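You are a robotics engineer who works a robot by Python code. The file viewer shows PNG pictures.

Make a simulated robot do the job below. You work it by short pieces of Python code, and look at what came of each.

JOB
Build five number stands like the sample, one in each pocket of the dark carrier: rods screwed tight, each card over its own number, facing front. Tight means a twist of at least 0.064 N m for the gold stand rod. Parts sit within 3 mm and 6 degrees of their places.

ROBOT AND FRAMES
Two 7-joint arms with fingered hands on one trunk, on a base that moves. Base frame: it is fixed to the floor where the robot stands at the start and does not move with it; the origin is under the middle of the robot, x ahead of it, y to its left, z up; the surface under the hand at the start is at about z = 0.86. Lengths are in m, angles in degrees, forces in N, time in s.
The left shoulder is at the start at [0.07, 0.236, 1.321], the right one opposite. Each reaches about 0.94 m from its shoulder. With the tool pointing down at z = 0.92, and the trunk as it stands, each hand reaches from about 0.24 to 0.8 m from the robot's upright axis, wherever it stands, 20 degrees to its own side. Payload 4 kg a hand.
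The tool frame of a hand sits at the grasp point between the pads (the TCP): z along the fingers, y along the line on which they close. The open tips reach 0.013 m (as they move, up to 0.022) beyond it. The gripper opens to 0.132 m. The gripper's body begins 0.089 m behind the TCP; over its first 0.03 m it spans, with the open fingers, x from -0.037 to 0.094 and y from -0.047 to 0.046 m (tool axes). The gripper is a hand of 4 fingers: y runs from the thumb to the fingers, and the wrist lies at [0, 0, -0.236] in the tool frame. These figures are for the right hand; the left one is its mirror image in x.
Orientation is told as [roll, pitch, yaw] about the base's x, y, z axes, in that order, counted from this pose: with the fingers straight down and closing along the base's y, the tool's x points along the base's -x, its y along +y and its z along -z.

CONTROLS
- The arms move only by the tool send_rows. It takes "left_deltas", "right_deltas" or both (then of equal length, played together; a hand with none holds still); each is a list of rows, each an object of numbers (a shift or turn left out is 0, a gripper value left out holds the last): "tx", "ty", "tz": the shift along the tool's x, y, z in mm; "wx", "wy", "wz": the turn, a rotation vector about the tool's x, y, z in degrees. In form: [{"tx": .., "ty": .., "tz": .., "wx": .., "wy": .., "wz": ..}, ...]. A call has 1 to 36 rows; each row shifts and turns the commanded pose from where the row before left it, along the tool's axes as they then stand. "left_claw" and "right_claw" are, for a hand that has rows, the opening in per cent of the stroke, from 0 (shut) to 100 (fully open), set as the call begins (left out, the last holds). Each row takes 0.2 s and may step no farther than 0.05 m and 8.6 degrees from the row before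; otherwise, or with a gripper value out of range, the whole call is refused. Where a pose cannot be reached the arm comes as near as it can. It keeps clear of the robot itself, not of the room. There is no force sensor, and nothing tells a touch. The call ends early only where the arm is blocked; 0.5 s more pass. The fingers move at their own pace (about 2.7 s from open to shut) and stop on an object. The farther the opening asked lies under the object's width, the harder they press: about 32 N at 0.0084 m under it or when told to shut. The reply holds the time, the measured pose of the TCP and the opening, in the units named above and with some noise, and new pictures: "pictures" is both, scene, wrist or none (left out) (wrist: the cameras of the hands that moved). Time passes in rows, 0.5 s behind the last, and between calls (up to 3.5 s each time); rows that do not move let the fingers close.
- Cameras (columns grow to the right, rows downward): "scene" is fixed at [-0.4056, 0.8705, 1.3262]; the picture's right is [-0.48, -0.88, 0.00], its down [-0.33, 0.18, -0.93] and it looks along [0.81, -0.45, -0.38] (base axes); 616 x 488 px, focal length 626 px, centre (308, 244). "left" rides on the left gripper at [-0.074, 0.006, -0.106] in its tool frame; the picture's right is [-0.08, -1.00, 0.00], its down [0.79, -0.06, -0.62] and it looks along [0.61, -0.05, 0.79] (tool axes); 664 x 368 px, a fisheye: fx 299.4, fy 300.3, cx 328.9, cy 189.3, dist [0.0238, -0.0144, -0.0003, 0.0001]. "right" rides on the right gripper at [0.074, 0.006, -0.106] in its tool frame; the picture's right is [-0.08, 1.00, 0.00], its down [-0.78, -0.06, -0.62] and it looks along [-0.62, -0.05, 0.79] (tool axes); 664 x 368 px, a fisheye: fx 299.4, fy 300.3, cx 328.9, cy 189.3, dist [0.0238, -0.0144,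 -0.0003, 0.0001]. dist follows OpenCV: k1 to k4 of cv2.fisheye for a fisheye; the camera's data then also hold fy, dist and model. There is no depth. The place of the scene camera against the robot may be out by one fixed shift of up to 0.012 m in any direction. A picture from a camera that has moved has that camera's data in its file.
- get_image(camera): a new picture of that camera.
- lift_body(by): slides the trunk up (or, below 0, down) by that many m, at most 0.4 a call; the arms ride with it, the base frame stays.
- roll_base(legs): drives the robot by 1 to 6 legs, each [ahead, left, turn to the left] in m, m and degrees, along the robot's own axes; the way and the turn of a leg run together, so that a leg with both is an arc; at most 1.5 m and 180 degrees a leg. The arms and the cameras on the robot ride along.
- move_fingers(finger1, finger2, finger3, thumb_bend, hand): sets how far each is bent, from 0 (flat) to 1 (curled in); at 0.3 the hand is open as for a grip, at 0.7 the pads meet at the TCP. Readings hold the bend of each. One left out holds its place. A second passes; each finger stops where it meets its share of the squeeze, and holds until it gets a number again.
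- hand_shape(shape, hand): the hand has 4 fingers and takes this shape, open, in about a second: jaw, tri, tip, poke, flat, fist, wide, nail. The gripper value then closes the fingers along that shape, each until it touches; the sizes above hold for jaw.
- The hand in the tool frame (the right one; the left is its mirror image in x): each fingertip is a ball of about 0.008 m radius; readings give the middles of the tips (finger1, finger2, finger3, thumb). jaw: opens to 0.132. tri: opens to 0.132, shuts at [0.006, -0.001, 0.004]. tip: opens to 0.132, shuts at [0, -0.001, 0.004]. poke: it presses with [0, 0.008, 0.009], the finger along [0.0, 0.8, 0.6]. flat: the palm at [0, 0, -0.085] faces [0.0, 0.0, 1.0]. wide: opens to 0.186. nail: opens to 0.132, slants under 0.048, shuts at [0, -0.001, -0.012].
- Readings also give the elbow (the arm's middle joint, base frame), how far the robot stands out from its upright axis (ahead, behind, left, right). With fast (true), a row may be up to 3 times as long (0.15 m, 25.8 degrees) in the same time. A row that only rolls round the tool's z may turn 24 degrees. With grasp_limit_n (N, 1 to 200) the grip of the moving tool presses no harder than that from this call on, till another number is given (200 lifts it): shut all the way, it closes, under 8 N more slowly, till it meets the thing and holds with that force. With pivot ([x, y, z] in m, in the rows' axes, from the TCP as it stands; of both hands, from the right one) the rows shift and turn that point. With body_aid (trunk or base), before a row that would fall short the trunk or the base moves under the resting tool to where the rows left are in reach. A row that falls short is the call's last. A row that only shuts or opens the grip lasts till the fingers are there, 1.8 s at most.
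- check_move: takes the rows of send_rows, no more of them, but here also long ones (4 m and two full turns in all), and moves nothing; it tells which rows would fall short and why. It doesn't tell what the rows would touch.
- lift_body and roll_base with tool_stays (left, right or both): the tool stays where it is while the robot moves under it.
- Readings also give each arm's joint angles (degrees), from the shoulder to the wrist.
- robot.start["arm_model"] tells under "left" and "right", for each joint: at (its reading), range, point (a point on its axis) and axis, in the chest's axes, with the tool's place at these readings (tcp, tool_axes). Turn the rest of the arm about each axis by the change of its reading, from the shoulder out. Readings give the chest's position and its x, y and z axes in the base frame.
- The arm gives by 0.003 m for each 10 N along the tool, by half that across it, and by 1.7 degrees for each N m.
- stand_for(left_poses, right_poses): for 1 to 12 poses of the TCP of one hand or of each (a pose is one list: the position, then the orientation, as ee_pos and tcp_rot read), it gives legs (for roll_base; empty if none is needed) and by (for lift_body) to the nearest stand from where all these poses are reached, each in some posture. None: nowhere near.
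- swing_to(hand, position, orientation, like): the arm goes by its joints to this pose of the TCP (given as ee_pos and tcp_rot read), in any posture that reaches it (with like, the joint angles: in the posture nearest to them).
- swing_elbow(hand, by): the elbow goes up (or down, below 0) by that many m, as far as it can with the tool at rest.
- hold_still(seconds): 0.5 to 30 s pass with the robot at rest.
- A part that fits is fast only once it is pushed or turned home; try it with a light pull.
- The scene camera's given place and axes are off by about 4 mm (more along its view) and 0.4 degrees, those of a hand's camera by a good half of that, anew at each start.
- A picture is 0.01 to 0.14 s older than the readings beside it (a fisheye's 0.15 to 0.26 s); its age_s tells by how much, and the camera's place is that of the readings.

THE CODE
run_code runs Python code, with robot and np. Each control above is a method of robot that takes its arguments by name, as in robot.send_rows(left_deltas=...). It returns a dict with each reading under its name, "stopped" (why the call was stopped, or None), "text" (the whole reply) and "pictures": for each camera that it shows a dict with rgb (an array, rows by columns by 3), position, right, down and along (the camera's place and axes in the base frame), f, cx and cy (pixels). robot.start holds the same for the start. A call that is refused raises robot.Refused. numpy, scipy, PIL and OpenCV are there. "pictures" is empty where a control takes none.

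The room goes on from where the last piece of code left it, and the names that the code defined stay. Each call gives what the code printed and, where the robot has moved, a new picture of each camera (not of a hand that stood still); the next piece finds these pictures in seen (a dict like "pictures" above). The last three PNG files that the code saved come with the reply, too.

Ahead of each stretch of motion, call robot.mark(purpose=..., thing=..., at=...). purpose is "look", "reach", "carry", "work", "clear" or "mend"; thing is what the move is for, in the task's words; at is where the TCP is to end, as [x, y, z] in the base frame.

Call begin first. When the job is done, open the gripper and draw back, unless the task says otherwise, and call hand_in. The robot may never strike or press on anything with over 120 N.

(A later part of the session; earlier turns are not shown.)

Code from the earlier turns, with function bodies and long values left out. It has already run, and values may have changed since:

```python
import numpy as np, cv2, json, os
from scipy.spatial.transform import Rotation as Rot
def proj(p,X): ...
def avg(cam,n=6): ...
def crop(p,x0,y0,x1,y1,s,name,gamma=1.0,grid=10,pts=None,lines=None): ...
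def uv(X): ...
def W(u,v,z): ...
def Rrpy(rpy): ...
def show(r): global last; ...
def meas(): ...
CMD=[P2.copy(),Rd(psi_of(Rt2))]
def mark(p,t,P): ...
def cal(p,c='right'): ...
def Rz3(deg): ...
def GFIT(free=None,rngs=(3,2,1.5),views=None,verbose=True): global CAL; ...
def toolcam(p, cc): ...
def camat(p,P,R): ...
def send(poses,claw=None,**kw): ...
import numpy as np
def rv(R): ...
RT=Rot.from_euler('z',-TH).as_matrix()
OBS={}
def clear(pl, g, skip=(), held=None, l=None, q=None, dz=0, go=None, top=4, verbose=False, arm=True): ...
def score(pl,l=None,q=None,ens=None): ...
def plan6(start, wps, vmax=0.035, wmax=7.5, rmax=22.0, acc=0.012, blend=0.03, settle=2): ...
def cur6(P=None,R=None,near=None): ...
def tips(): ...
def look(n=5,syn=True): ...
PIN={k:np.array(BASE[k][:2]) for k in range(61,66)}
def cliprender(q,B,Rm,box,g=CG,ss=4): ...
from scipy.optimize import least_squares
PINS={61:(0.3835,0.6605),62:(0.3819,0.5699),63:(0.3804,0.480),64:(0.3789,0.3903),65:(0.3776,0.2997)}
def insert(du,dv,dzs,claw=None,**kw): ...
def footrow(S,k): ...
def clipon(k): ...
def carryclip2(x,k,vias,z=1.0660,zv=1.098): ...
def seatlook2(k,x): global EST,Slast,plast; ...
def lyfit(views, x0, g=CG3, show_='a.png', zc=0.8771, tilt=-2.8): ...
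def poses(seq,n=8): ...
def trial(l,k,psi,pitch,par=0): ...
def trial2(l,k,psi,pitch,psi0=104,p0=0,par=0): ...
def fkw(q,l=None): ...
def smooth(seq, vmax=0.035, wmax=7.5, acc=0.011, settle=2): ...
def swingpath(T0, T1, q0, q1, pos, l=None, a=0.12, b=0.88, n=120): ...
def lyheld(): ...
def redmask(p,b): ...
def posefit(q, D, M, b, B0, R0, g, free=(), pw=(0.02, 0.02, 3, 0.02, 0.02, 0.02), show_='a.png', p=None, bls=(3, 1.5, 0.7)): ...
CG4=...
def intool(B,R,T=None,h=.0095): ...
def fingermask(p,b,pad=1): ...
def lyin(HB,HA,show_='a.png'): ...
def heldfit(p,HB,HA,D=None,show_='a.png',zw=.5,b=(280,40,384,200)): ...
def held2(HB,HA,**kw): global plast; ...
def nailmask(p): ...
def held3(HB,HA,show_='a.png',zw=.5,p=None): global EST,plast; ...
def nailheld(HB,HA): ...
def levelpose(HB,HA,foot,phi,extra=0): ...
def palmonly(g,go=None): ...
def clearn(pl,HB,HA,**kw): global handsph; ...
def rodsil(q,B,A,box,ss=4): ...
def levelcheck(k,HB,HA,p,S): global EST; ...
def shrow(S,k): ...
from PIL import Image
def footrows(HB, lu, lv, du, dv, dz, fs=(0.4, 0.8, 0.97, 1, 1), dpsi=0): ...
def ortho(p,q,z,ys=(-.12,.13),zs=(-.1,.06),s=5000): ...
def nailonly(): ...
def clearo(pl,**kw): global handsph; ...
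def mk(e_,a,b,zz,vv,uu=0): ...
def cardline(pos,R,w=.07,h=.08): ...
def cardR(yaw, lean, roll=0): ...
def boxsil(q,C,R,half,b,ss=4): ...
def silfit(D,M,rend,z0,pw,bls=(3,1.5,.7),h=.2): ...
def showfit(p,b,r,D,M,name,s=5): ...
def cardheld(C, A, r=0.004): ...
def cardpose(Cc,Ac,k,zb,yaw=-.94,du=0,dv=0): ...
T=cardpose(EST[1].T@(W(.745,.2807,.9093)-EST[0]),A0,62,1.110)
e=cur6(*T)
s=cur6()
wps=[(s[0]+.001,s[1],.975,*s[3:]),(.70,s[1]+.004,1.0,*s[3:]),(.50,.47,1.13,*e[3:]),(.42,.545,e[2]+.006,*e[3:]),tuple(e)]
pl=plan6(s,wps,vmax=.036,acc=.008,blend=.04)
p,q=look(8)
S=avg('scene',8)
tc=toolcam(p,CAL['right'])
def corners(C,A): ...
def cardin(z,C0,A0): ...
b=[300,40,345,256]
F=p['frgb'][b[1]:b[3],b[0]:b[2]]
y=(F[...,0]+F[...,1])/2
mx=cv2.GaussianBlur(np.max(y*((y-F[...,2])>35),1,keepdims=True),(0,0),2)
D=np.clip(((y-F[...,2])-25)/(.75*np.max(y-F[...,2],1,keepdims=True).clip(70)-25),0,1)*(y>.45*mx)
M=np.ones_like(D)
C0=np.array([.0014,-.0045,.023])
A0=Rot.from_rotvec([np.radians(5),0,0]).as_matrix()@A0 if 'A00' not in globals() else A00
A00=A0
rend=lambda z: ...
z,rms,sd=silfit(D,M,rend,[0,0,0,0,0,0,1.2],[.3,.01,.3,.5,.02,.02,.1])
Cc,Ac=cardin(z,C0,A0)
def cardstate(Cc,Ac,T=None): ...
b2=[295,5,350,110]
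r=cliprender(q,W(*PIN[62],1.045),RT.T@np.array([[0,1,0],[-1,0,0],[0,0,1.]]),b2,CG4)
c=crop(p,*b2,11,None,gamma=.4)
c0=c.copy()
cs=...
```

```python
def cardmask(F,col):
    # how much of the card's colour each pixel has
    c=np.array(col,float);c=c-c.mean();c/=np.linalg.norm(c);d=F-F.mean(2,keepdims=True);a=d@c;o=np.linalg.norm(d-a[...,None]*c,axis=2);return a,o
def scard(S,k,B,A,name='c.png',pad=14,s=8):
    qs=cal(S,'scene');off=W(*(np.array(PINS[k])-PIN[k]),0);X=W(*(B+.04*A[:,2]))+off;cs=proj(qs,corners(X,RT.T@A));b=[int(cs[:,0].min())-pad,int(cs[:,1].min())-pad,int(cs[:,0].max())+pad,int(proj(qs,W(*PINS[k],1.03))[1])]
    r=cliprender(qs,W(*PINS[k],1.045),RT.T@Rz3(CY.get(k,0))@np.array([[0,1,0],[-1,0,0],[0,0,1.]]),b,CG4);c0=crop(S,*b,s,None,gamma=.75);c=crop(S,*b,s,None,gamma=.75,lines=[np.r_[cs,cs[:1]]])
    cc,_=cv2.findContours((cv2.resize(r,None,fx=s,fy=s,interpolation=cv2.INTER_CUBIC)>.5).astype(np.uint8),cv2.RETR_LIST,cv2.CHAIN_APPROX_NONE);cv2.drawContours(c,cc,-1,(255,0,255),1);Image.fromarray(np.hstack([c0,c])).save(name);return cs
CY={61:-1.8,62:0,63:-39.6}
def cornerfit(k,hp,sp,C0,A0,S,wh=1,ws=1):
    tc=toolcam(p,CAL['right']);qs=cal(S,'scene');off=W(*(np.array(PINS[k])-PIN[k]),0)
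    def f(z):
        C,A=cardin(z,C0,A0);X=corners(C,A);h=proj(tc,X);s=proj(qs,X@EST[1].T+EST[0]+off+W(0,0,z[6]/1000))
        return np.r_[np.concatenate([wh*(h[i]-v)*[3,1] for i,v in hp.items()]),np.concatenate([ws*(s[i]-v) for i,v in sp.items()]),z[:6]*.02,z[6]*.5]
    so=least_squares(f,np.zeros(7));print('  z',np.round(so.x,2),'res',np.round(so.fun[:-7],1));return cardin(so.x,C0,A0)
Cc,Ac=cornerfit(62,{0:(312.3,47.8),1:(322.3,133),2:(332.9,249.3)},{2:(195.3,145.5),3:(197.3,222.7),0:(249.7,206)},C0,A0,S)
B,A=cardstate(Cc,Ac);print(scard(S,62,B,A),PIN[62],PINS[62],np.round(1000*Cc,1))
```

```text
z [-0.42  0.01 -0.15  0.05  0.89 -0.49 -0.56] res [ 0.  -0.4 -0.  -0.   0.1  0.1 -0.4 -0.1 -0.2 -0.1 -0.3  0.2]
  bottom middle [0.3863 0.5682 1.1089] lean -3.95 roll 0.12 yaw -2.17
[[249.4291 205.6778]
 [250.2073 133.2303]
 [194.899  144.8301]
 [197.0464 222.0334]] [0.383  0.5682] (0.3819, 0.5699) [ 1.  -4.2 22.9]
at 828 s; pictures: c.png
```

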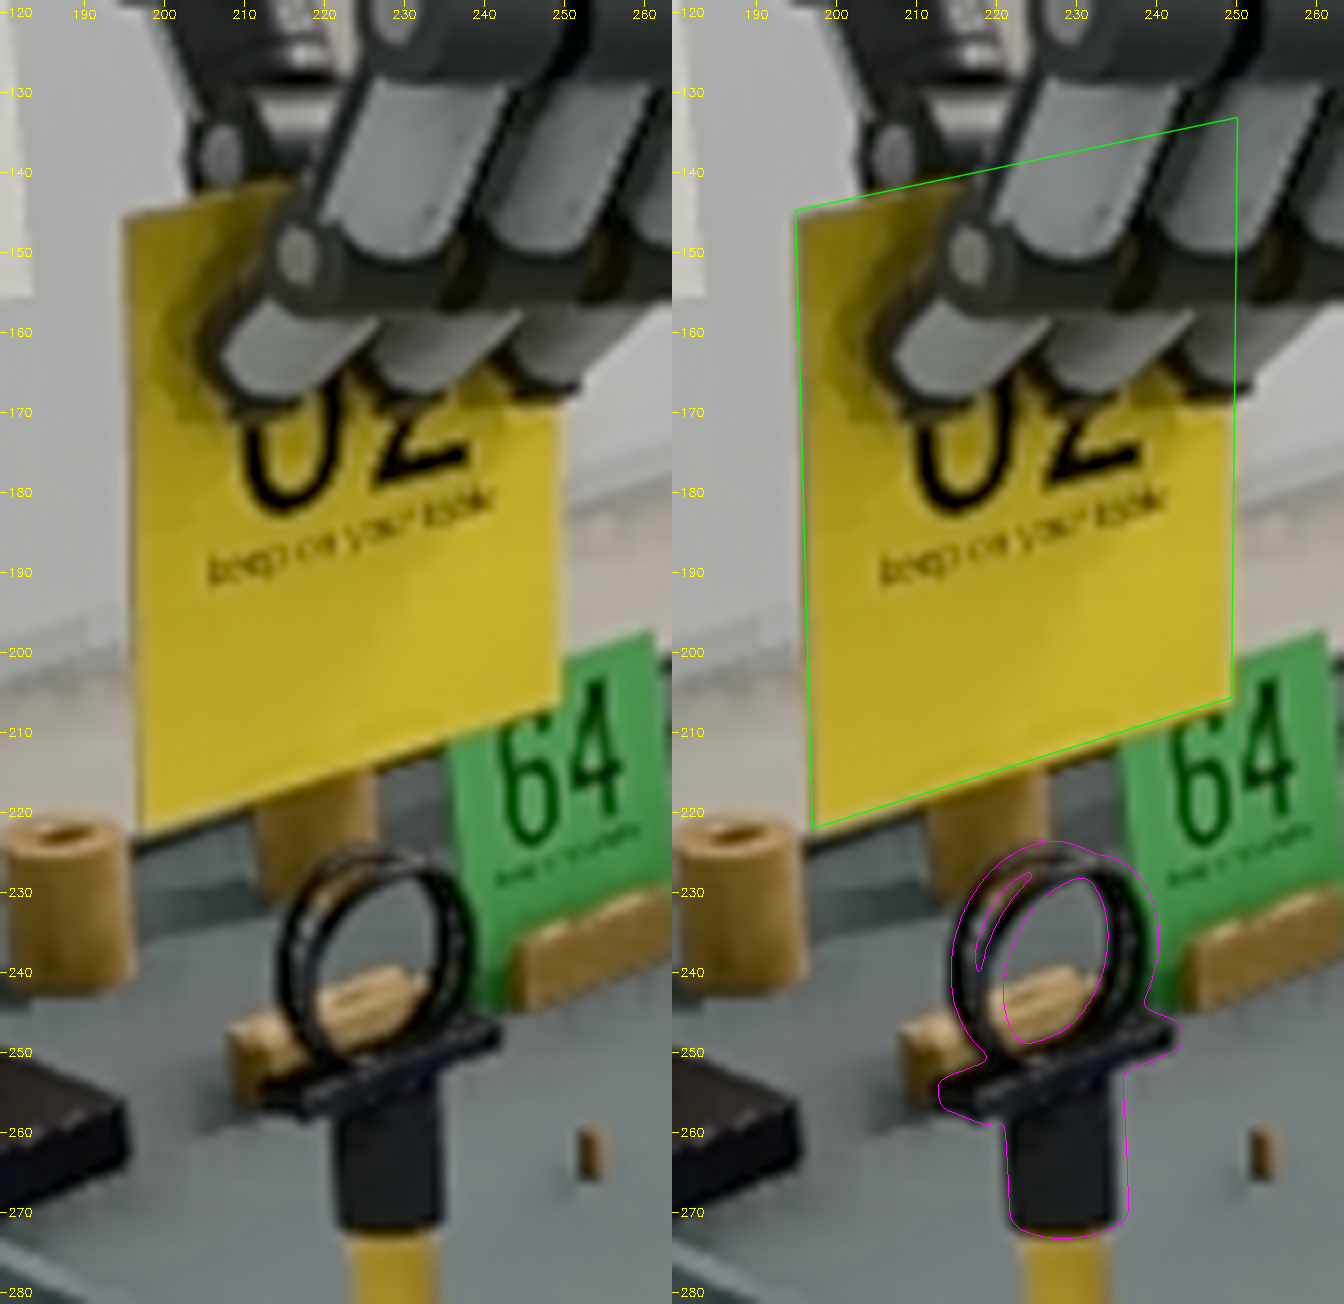

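```python
def cardmove(Cc,Ac,k,zb,yaw,du=0,dv=0,fs=(.35,.75,.96,1,1),lean=0,kres=.33):
    R1=cardR(yaw,lean)@Ac.T;Bt=Cc-.04*Ac[:,2];B1=W(PIN[k][0]+du,PIN[k][1]+dv,zb);B0=EST[0]+EST[1]@Bt;w=rv(R1@EST[1].T)
    res=(EST[0]-CMD[0]);d=B1-B0-(kres*res if np.linalg.norm(res)>.0012 else 0);Bc=CMD[0]+CMD[1]@Bt;out=[]
    for f in fs:
        R=Rot.from_rotvec(f*w).as_matrix()@CMD[1];out.append((Bc+f*d-R@Bt,R))
    return out
pl=cardmove(Cc,Ac,62,1.1005,-.6,.0004,.0009);print(np.round(cur6(*pl[-1]),4),score(pl+[(pl[-1][0]-[0,0,z],pl[-1][1]) for z in(.01,.02,.032)]))
r=send(pl)
p,q=look(8);S=avg('scene',8)
def hcard(p,q,k,Cc,Ac,name='b.png',b2=(295,25,350,140),s=10):
    b2=list(b2);r=cliprender(q,W(*PIN[k],1.045),RT.T@Rz3(CY.get(k,0))@np.array([[0,1,0],[-1,0,0],[0,0,1.]]),b2,CG4);X=corners(Cc,Ac);tc=toolcam(p,CAL['right'])
    c0=crop(p,*b2,s,None,gamma=.45);c=crop(p,*b2,s,None,gamma=.45,lines=[proj(tc,np.array([X[i]+f*(X[(i+1)%4]-X[i]) for i in range(4) for f in np.linspace(0,1,9)]))]);cs,_=cv2.findContours((cv2.resize(r,None,fx=s,fy=s,interpolation=cv2.INTER_CUBIC)>.5).astype(np.uint8),cv2.RETR_LIST,cv2.CHAIN_APPROX_NONE);cv2.drawContours(c,cs,-1,(255,0,255),1)
    Image.fromarray(np.hstack([c0,c])).save(name)
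B,A=cardstate(Cc,Ac);hcard(p,q,62,Cc,Ac);scard(S,62,B,A);
```

```text
[ 0.3812  0.5667  1.1645 89.9771 -4.2056  8.9907] (array([0.0387, 0.0381, 0.0376]), array([13.5077, 13.3389, 13.2832]), array([0., 0., 0.]), array([1.5001, 1.4976, 1.4959]))
t 829.5 stop None uvz [0.3808 0.5649 1.1638] rpy [ 4.1 -8.8 89.6] gap 0.0001 q [115.6, 46.8, -111.6, 118.9, -69.4, 13.2, 29.6] chest 1.412
  meas [0.3799 0.5672 1.1637] psi 90.1 meas-cmd mm [-1.3  0.4 -0.7] deg(tool) [0.11 0.22 0.19]
  rows 5 dt 1.1
  bottom middle [0.383  0.5685 1.1008] lean -0.18 roll 0.16 yaw -0.75
at 830 s; pictures: scene, right, b.png, c.png
```

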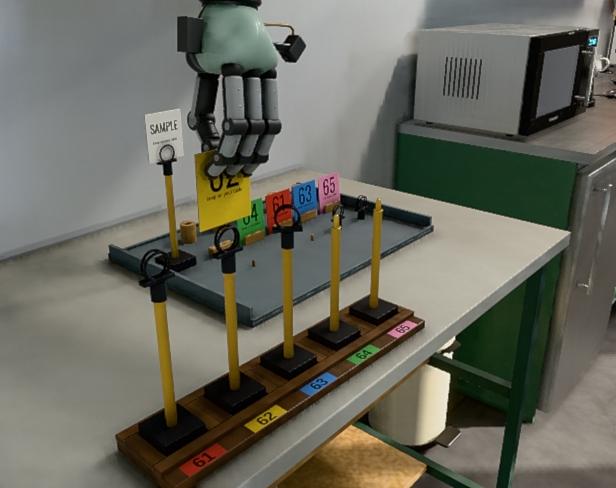

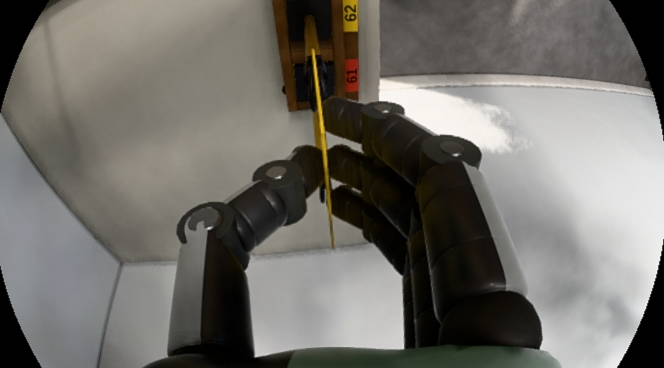

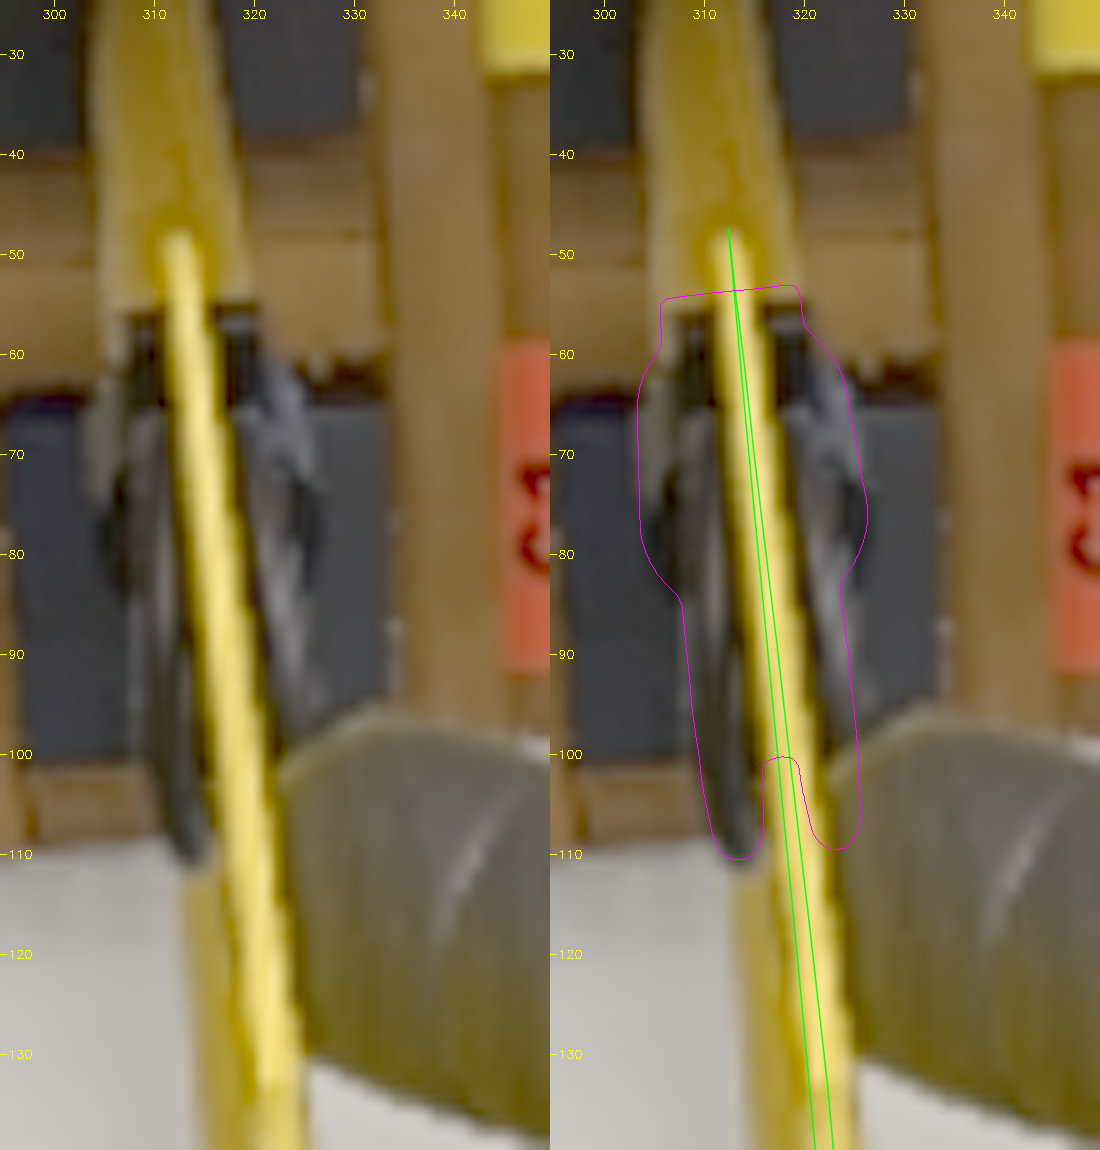

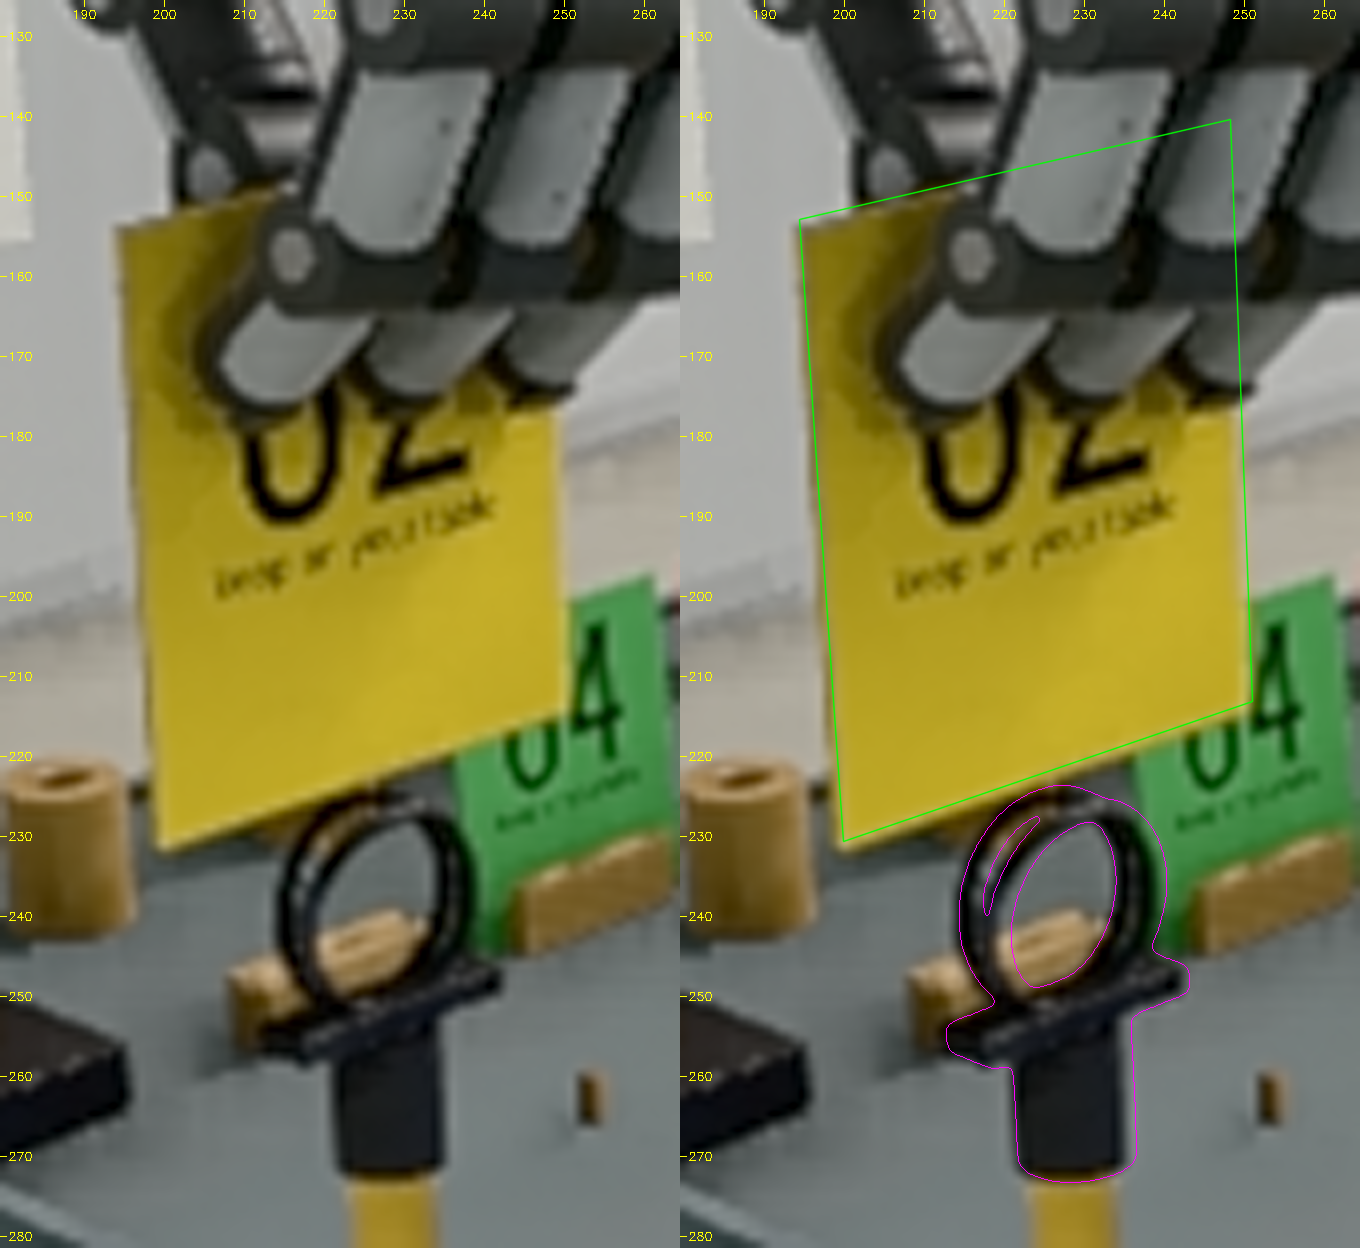

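```python
mark('work','card 62',CMD[0]-[0,0,.032])
r=insert(0.0002,0,[.002,.006,.011,.017,.023,.027,.0285,.029]);tips()
p,q=look(8,False);S=avg('scene',8)
Pm,Rm_=meas();EST=((Pm+np.array(last['right_ee_pos']))/2,Rot.from_matrix([Rm_,Rrpy(last['right_tcp_rot'])]).mean().as_matrix());q=camat(p,*EST)
B,A=cardstate(Cc,Ac);hcard(p,q,62,Cc,Ac);scard(S,62,B,A);
```

```text
t 831.3 stop None uvz [0.3817 0.5666 1.1347] rpy [ 4.1 -8.8 89.6] gap 0.0001 q [112.3, 46.6, -112.7, 118.5, -67.5, 9.7, 28.9] chest 1.412
  meas [0.3807 0.5675 1.1347] psi 90.21 meas-cmd mm [-0.4  1.  -0.6] deg(tool) [0.17 0.13 0.03]
  rows 8 dt 1.8
  tips [[23.0, 4.5, 4.9], [0.1, 4.3, 5.5], [-22.4, 3.6, 4.9], [1.1, -10.7, 3.6]] [0.71, 0.71, 0.71, 0.7] jaw 0.0001
  bottom middle [0.3839 0.5695 1.0717] lean -0.24 roll 0.14 yaw -0.7
at 831 s; pictures: scene, right, b.png, c.png
```

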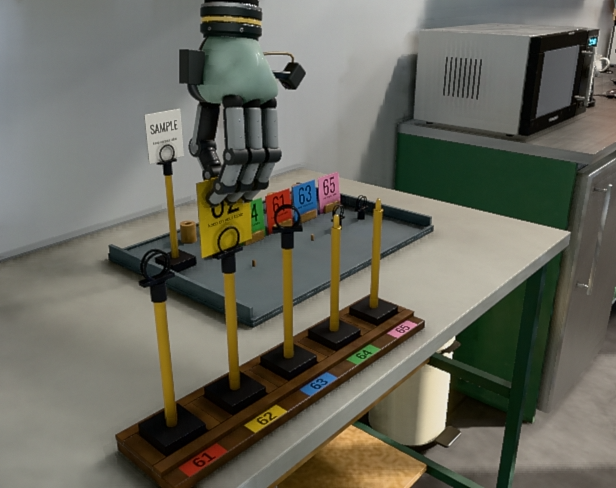

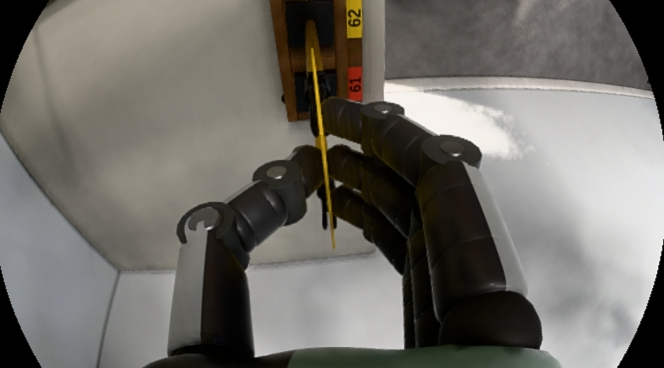

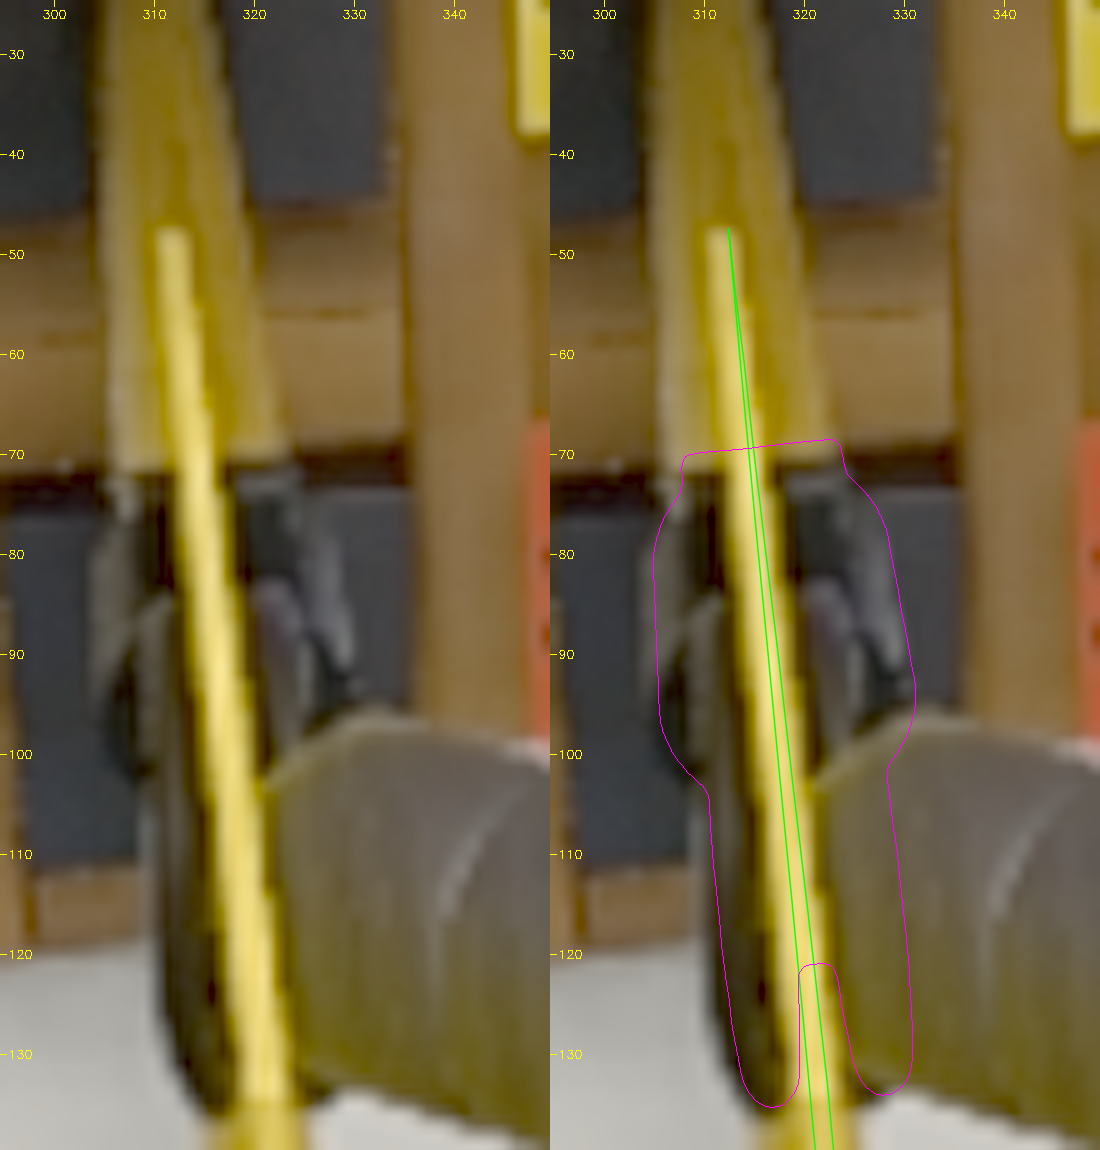

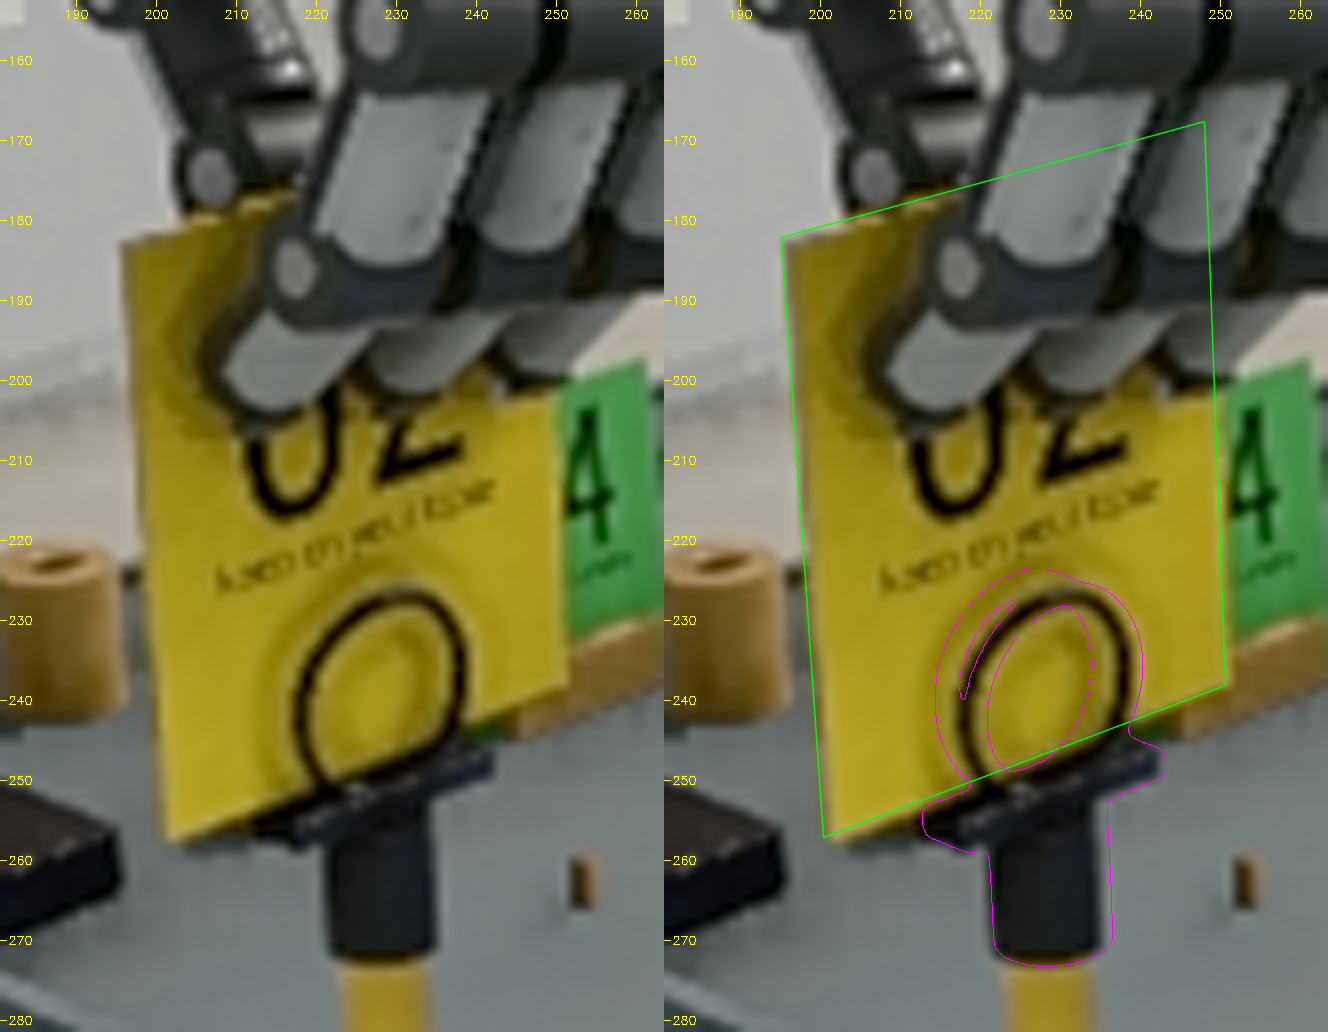

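```python
def est():
    global EST
    Pm,Rm_=meas();EST=((Pm+np.array(last['right_ee_pos']))/2,Rot.from_matrix([Rm_,Rrpy(last['right_tcp_rot'])]).mean().as_matrix());return EST
S0,p0=S,p
r=insert(-.0002,-.0004,[.002,.004,.0055,.0055]);tips()
p=avg('right',8);S=avg('scene',8);est();q=camat(p,*EST)
B,A=cardstate(Cc,Ac);hcard(p,q,62,Cc,Ac);scard(S,62,B,A);print(footrow(S,62))
```

```text
t 832.3 stop None uvz [0.381  0.566  1.1316] rpy [ 4.1 -9.  89.6] gap 0.0001 q [111.8, 46.8, -112.8, 118.6, -67.2, 9.1, 28.7] chest 1.412
  meas [0.3805 0.5674 1.1317] psi 90.21 meas-cmd mm [-0.4  1.3  2. ] deg(tool) [ 0.2  -0.08  0.03]
  rows 4 dt 1.0
  tips [[23.0, 4.5, 4.9], [0.1, 4.0, 4.2], [-22.4, 3.6, 4.9], [1.1, -10.7, 3.6]] [0.72, 0.71, 0.71, 0.7] jaw 0.0001
  bottom middle [0.3835 0.5694 1.0687] lean -0.25 roll -0.06 yaw -0.71
2.75
at 832 s; pictures: scene, b.png, c.png
```

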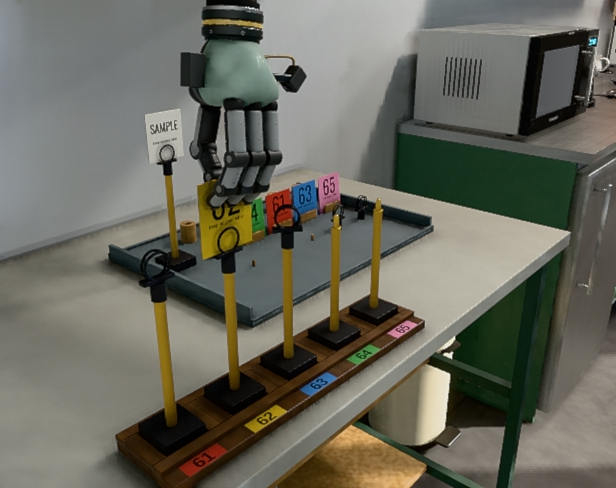

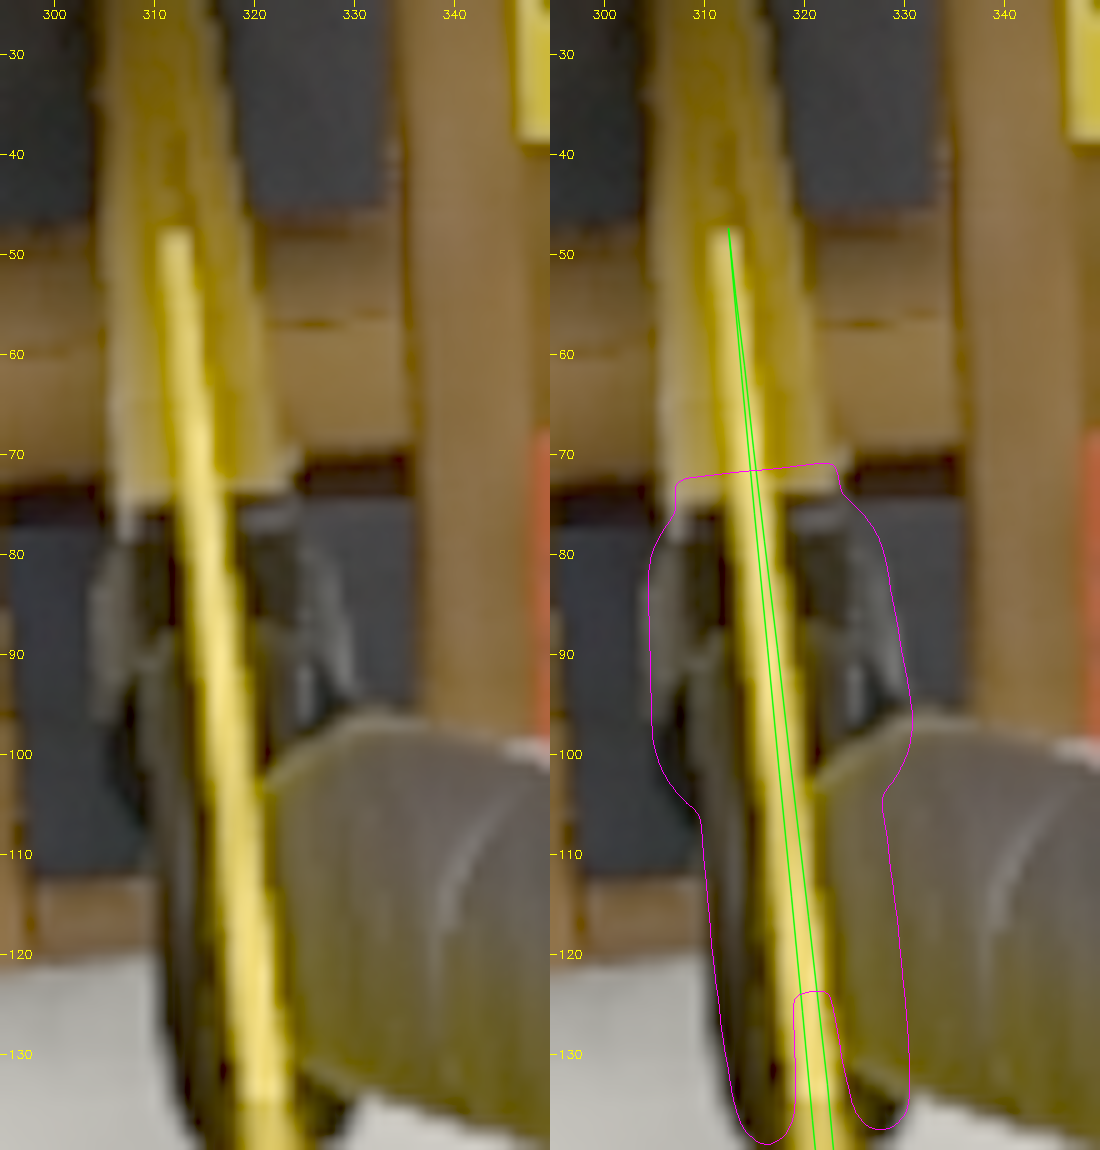

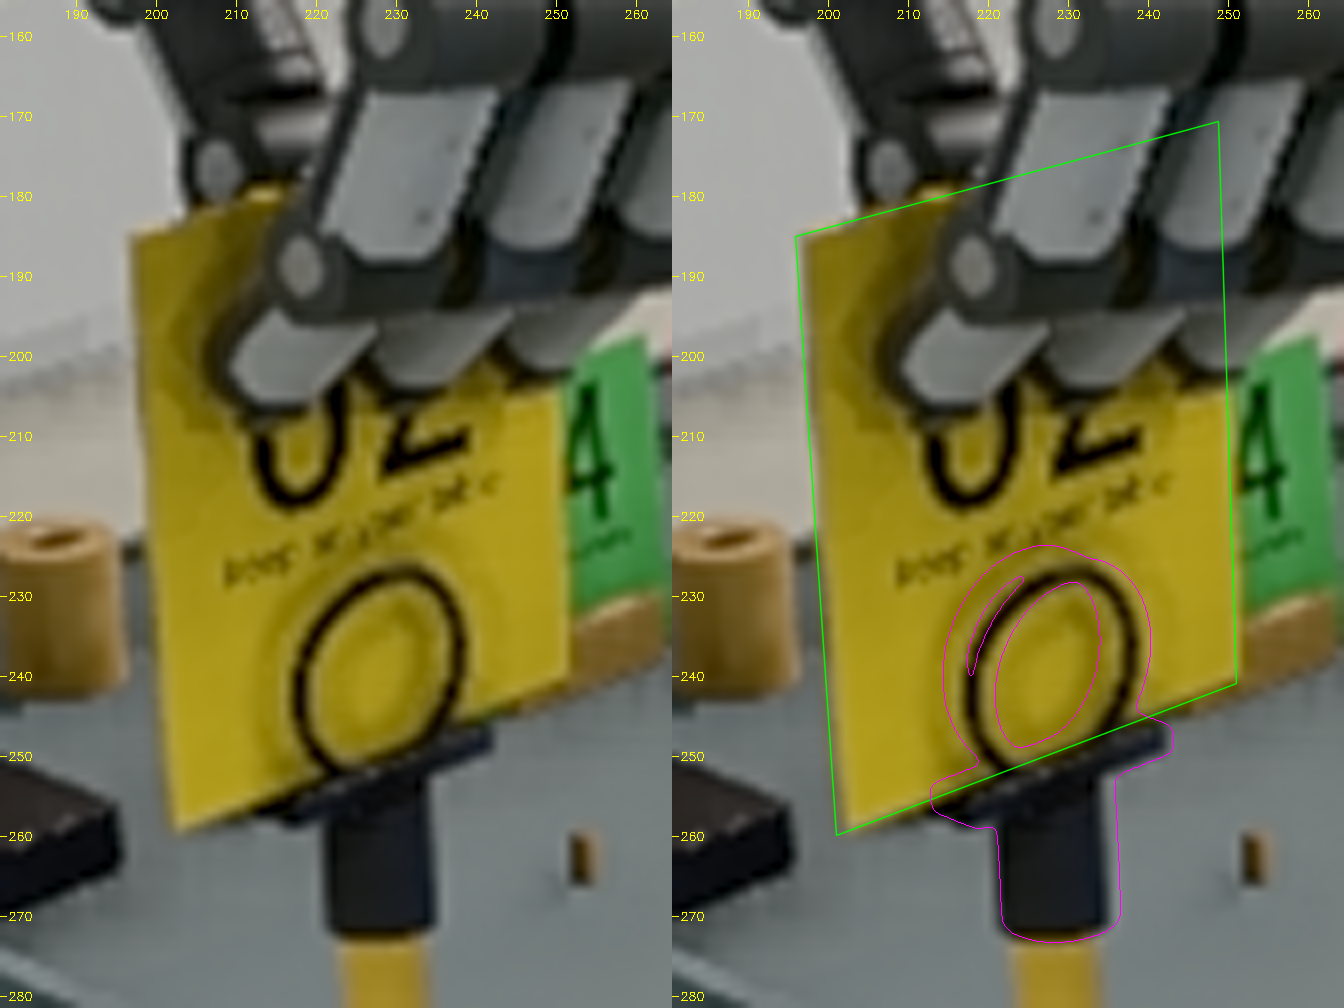

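```python
mark('clear','card 62',CMD[0]+[0,0,.04])
r=insert(0,0,[-.001,-.002,-.002],16);tips()
p=avg('right',8);S=avg('scene',8);est();q=camat(p,*EST)
B=np.array([*PIN[62],1.0687])+[.0003,.0005,0];A=RT@cardR(-.7,0)
Cs,As=EST[1].T@(W(*(B+.04*A[:,2]))-EST[0]),EST[1].T@RT.T@A
hcard(p,q,62,Cs,As,b2=(285,30,365,260),s=5);scard(S,62,B,A);print(footrow(S,62))
```

```text
t 833.4 stop None uvz [0.38   0.5652 1.1312] rpy [ 4.1 -8.9 89.7] gap 0.0104 q [111.8, 46.8, -112.8, 118.8, -67.3, 9.1, 28.9] chest 1.4119
  meas [0.3813 0.5665 1.1318] psi 90.16 meas-cmd mm [0.4 0.4 0.1] deg(tool) [0.11 0.05 0.09]
  rows 3 dt 1.1
  tips [[23.3, 11.8, 4.8], [-0.4, 12.1, 6.4], [-22.5, 13.2, 6.1], [-0.3, -16.9, 3.6]] [0.68, 0.67, 0.67, 0.66] jaw 0.0104
2.75
at 833 s; pictures: scene, right, b.png, c.png
```

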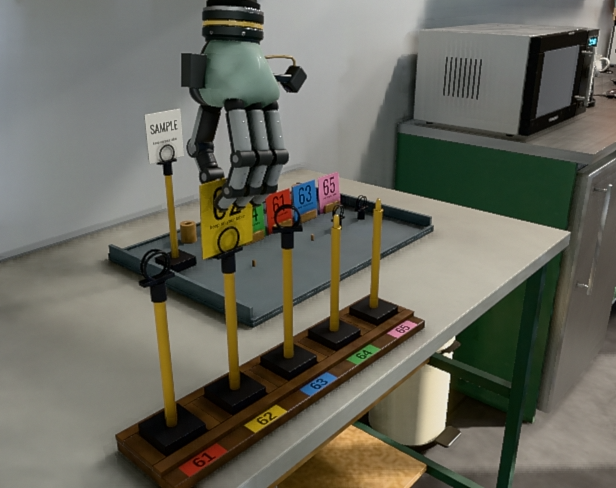

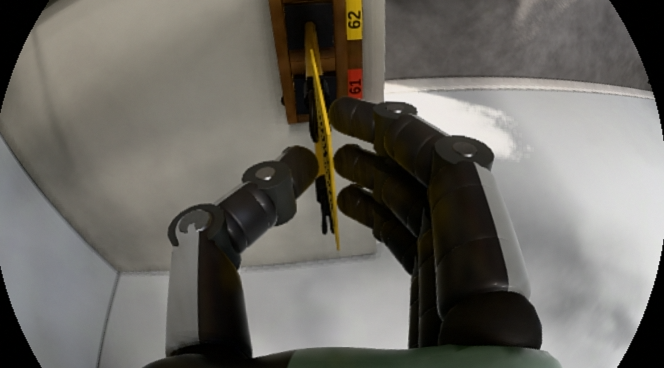

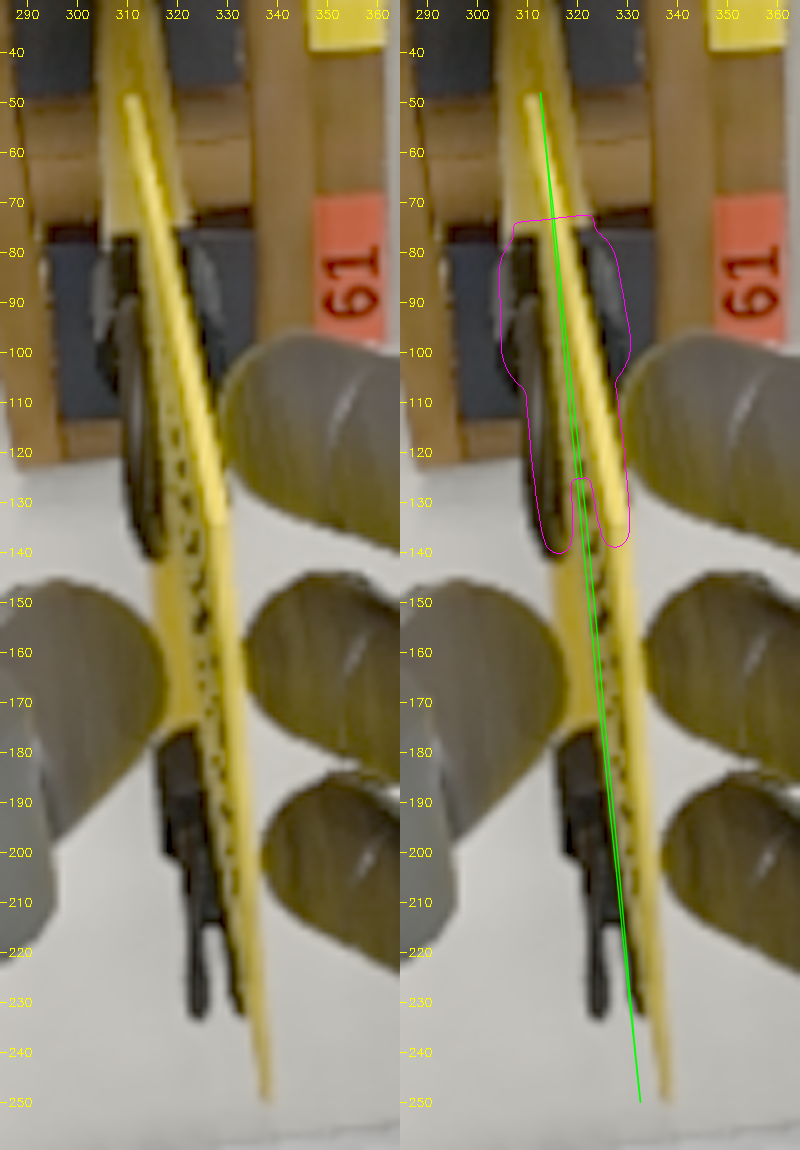

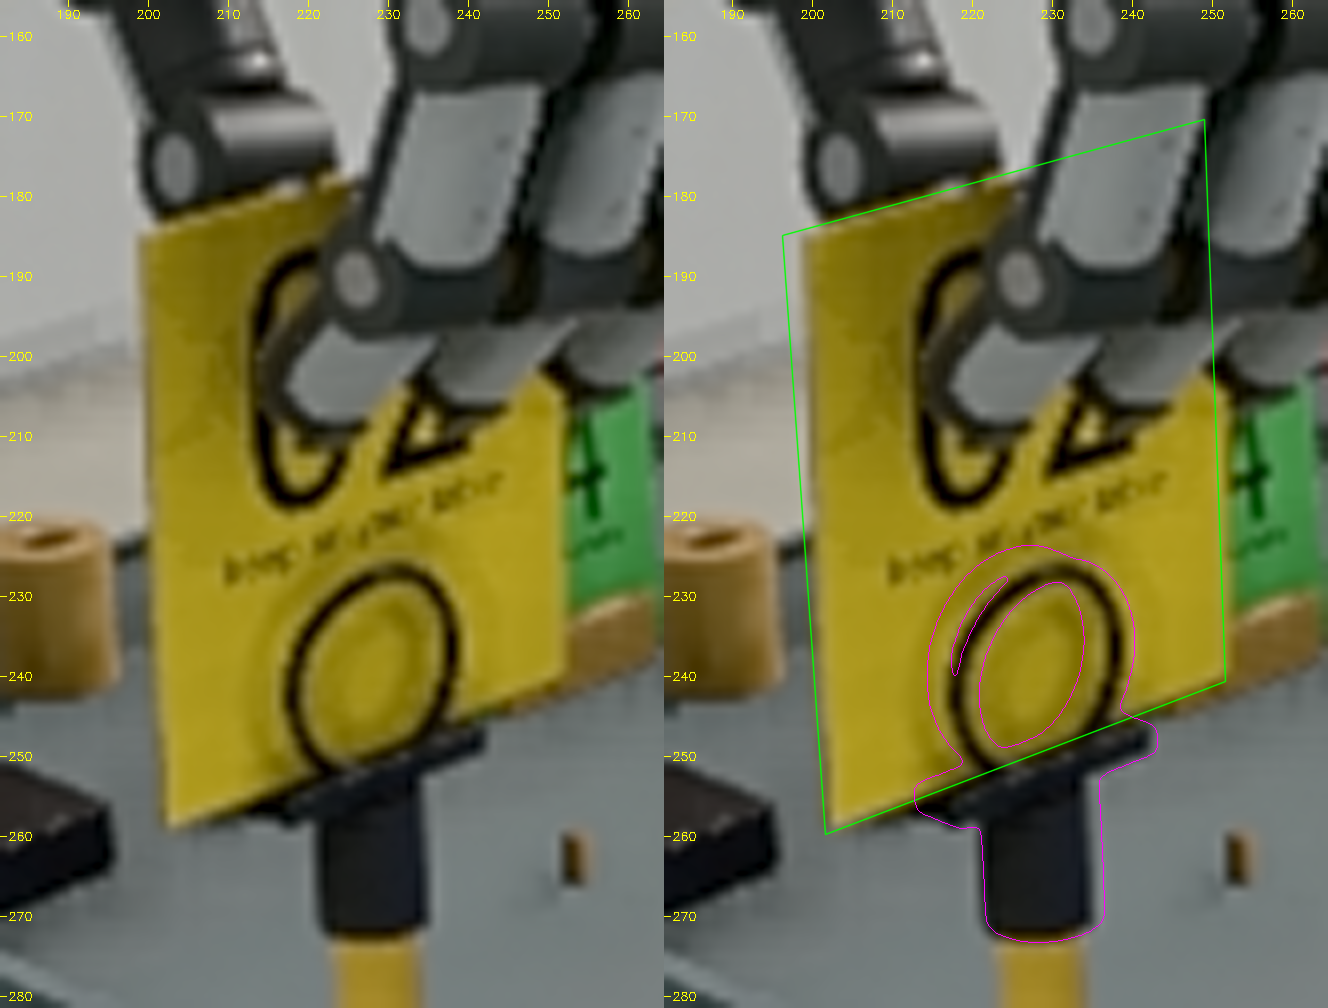

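```python
p=avg('right',8);S=avg('scene',10);est();q=camat(p,*EST)
hcard(p,q,62,Cs,As,b2=(285,30,365,260),s=5)
print(np.round(proj(toolcam(p,CAL['right']),corners(Cs,As)),1))
for ln in (-2,-3,-4,-5):
    A=RT@cardR(-.7,ln);print(ln,np.round(proj(q,corners(W(*(B+.04*A[:,2])),RT.T@A)),1).tolist())
qs=cal(S,'scene')
L=[]
for ln in (-3,0,3):
    A=RT@cardR(.8,ln);cs=proj(qs,corners(W(*(np.array([.7597,.371,1.0605])+.04*A[:,2])),RT.T@A));print(ln,np.round(cs,1).tolist())
crop(S,135,100,195,185,12,'c.png',gamma=1.2);
```

```text
[[312.6  47.9]
 [321.8 133.9]
 [332.6 250. ]
 [321.9 147.4]]
-2 [[312.6, 47.9], [330.5, 132.9], [338.2, 249.4], [321.9, 147.4]]
-3 [[312.6, 47.9], [334.8, 132.4], [341.0, 249.0], [321.9, 147.4]]
-4 [[312.6, 47.9], [339.1, 131.9], [343.8, 248.5], [321.9, 147.4]]
-5 [[312.6, 47.9], [343.3, 131.3], [346.5, 248.0], [321.9, 147.4]]
-3 [[182.4, 156.4], [180.3, 109.4], [144.8, 115.6], [148.2, 164.7]]
0 [[182.4, 156.4], [178.7, 109.0], [143.2, 115.2], [148.2, 164.7]]
3 [[182.4, 156.4], [177.1, 108.8], [141.6, 114.9], [148.2, 164.7]]
at 833 s; pictures: b.png, c.png
```

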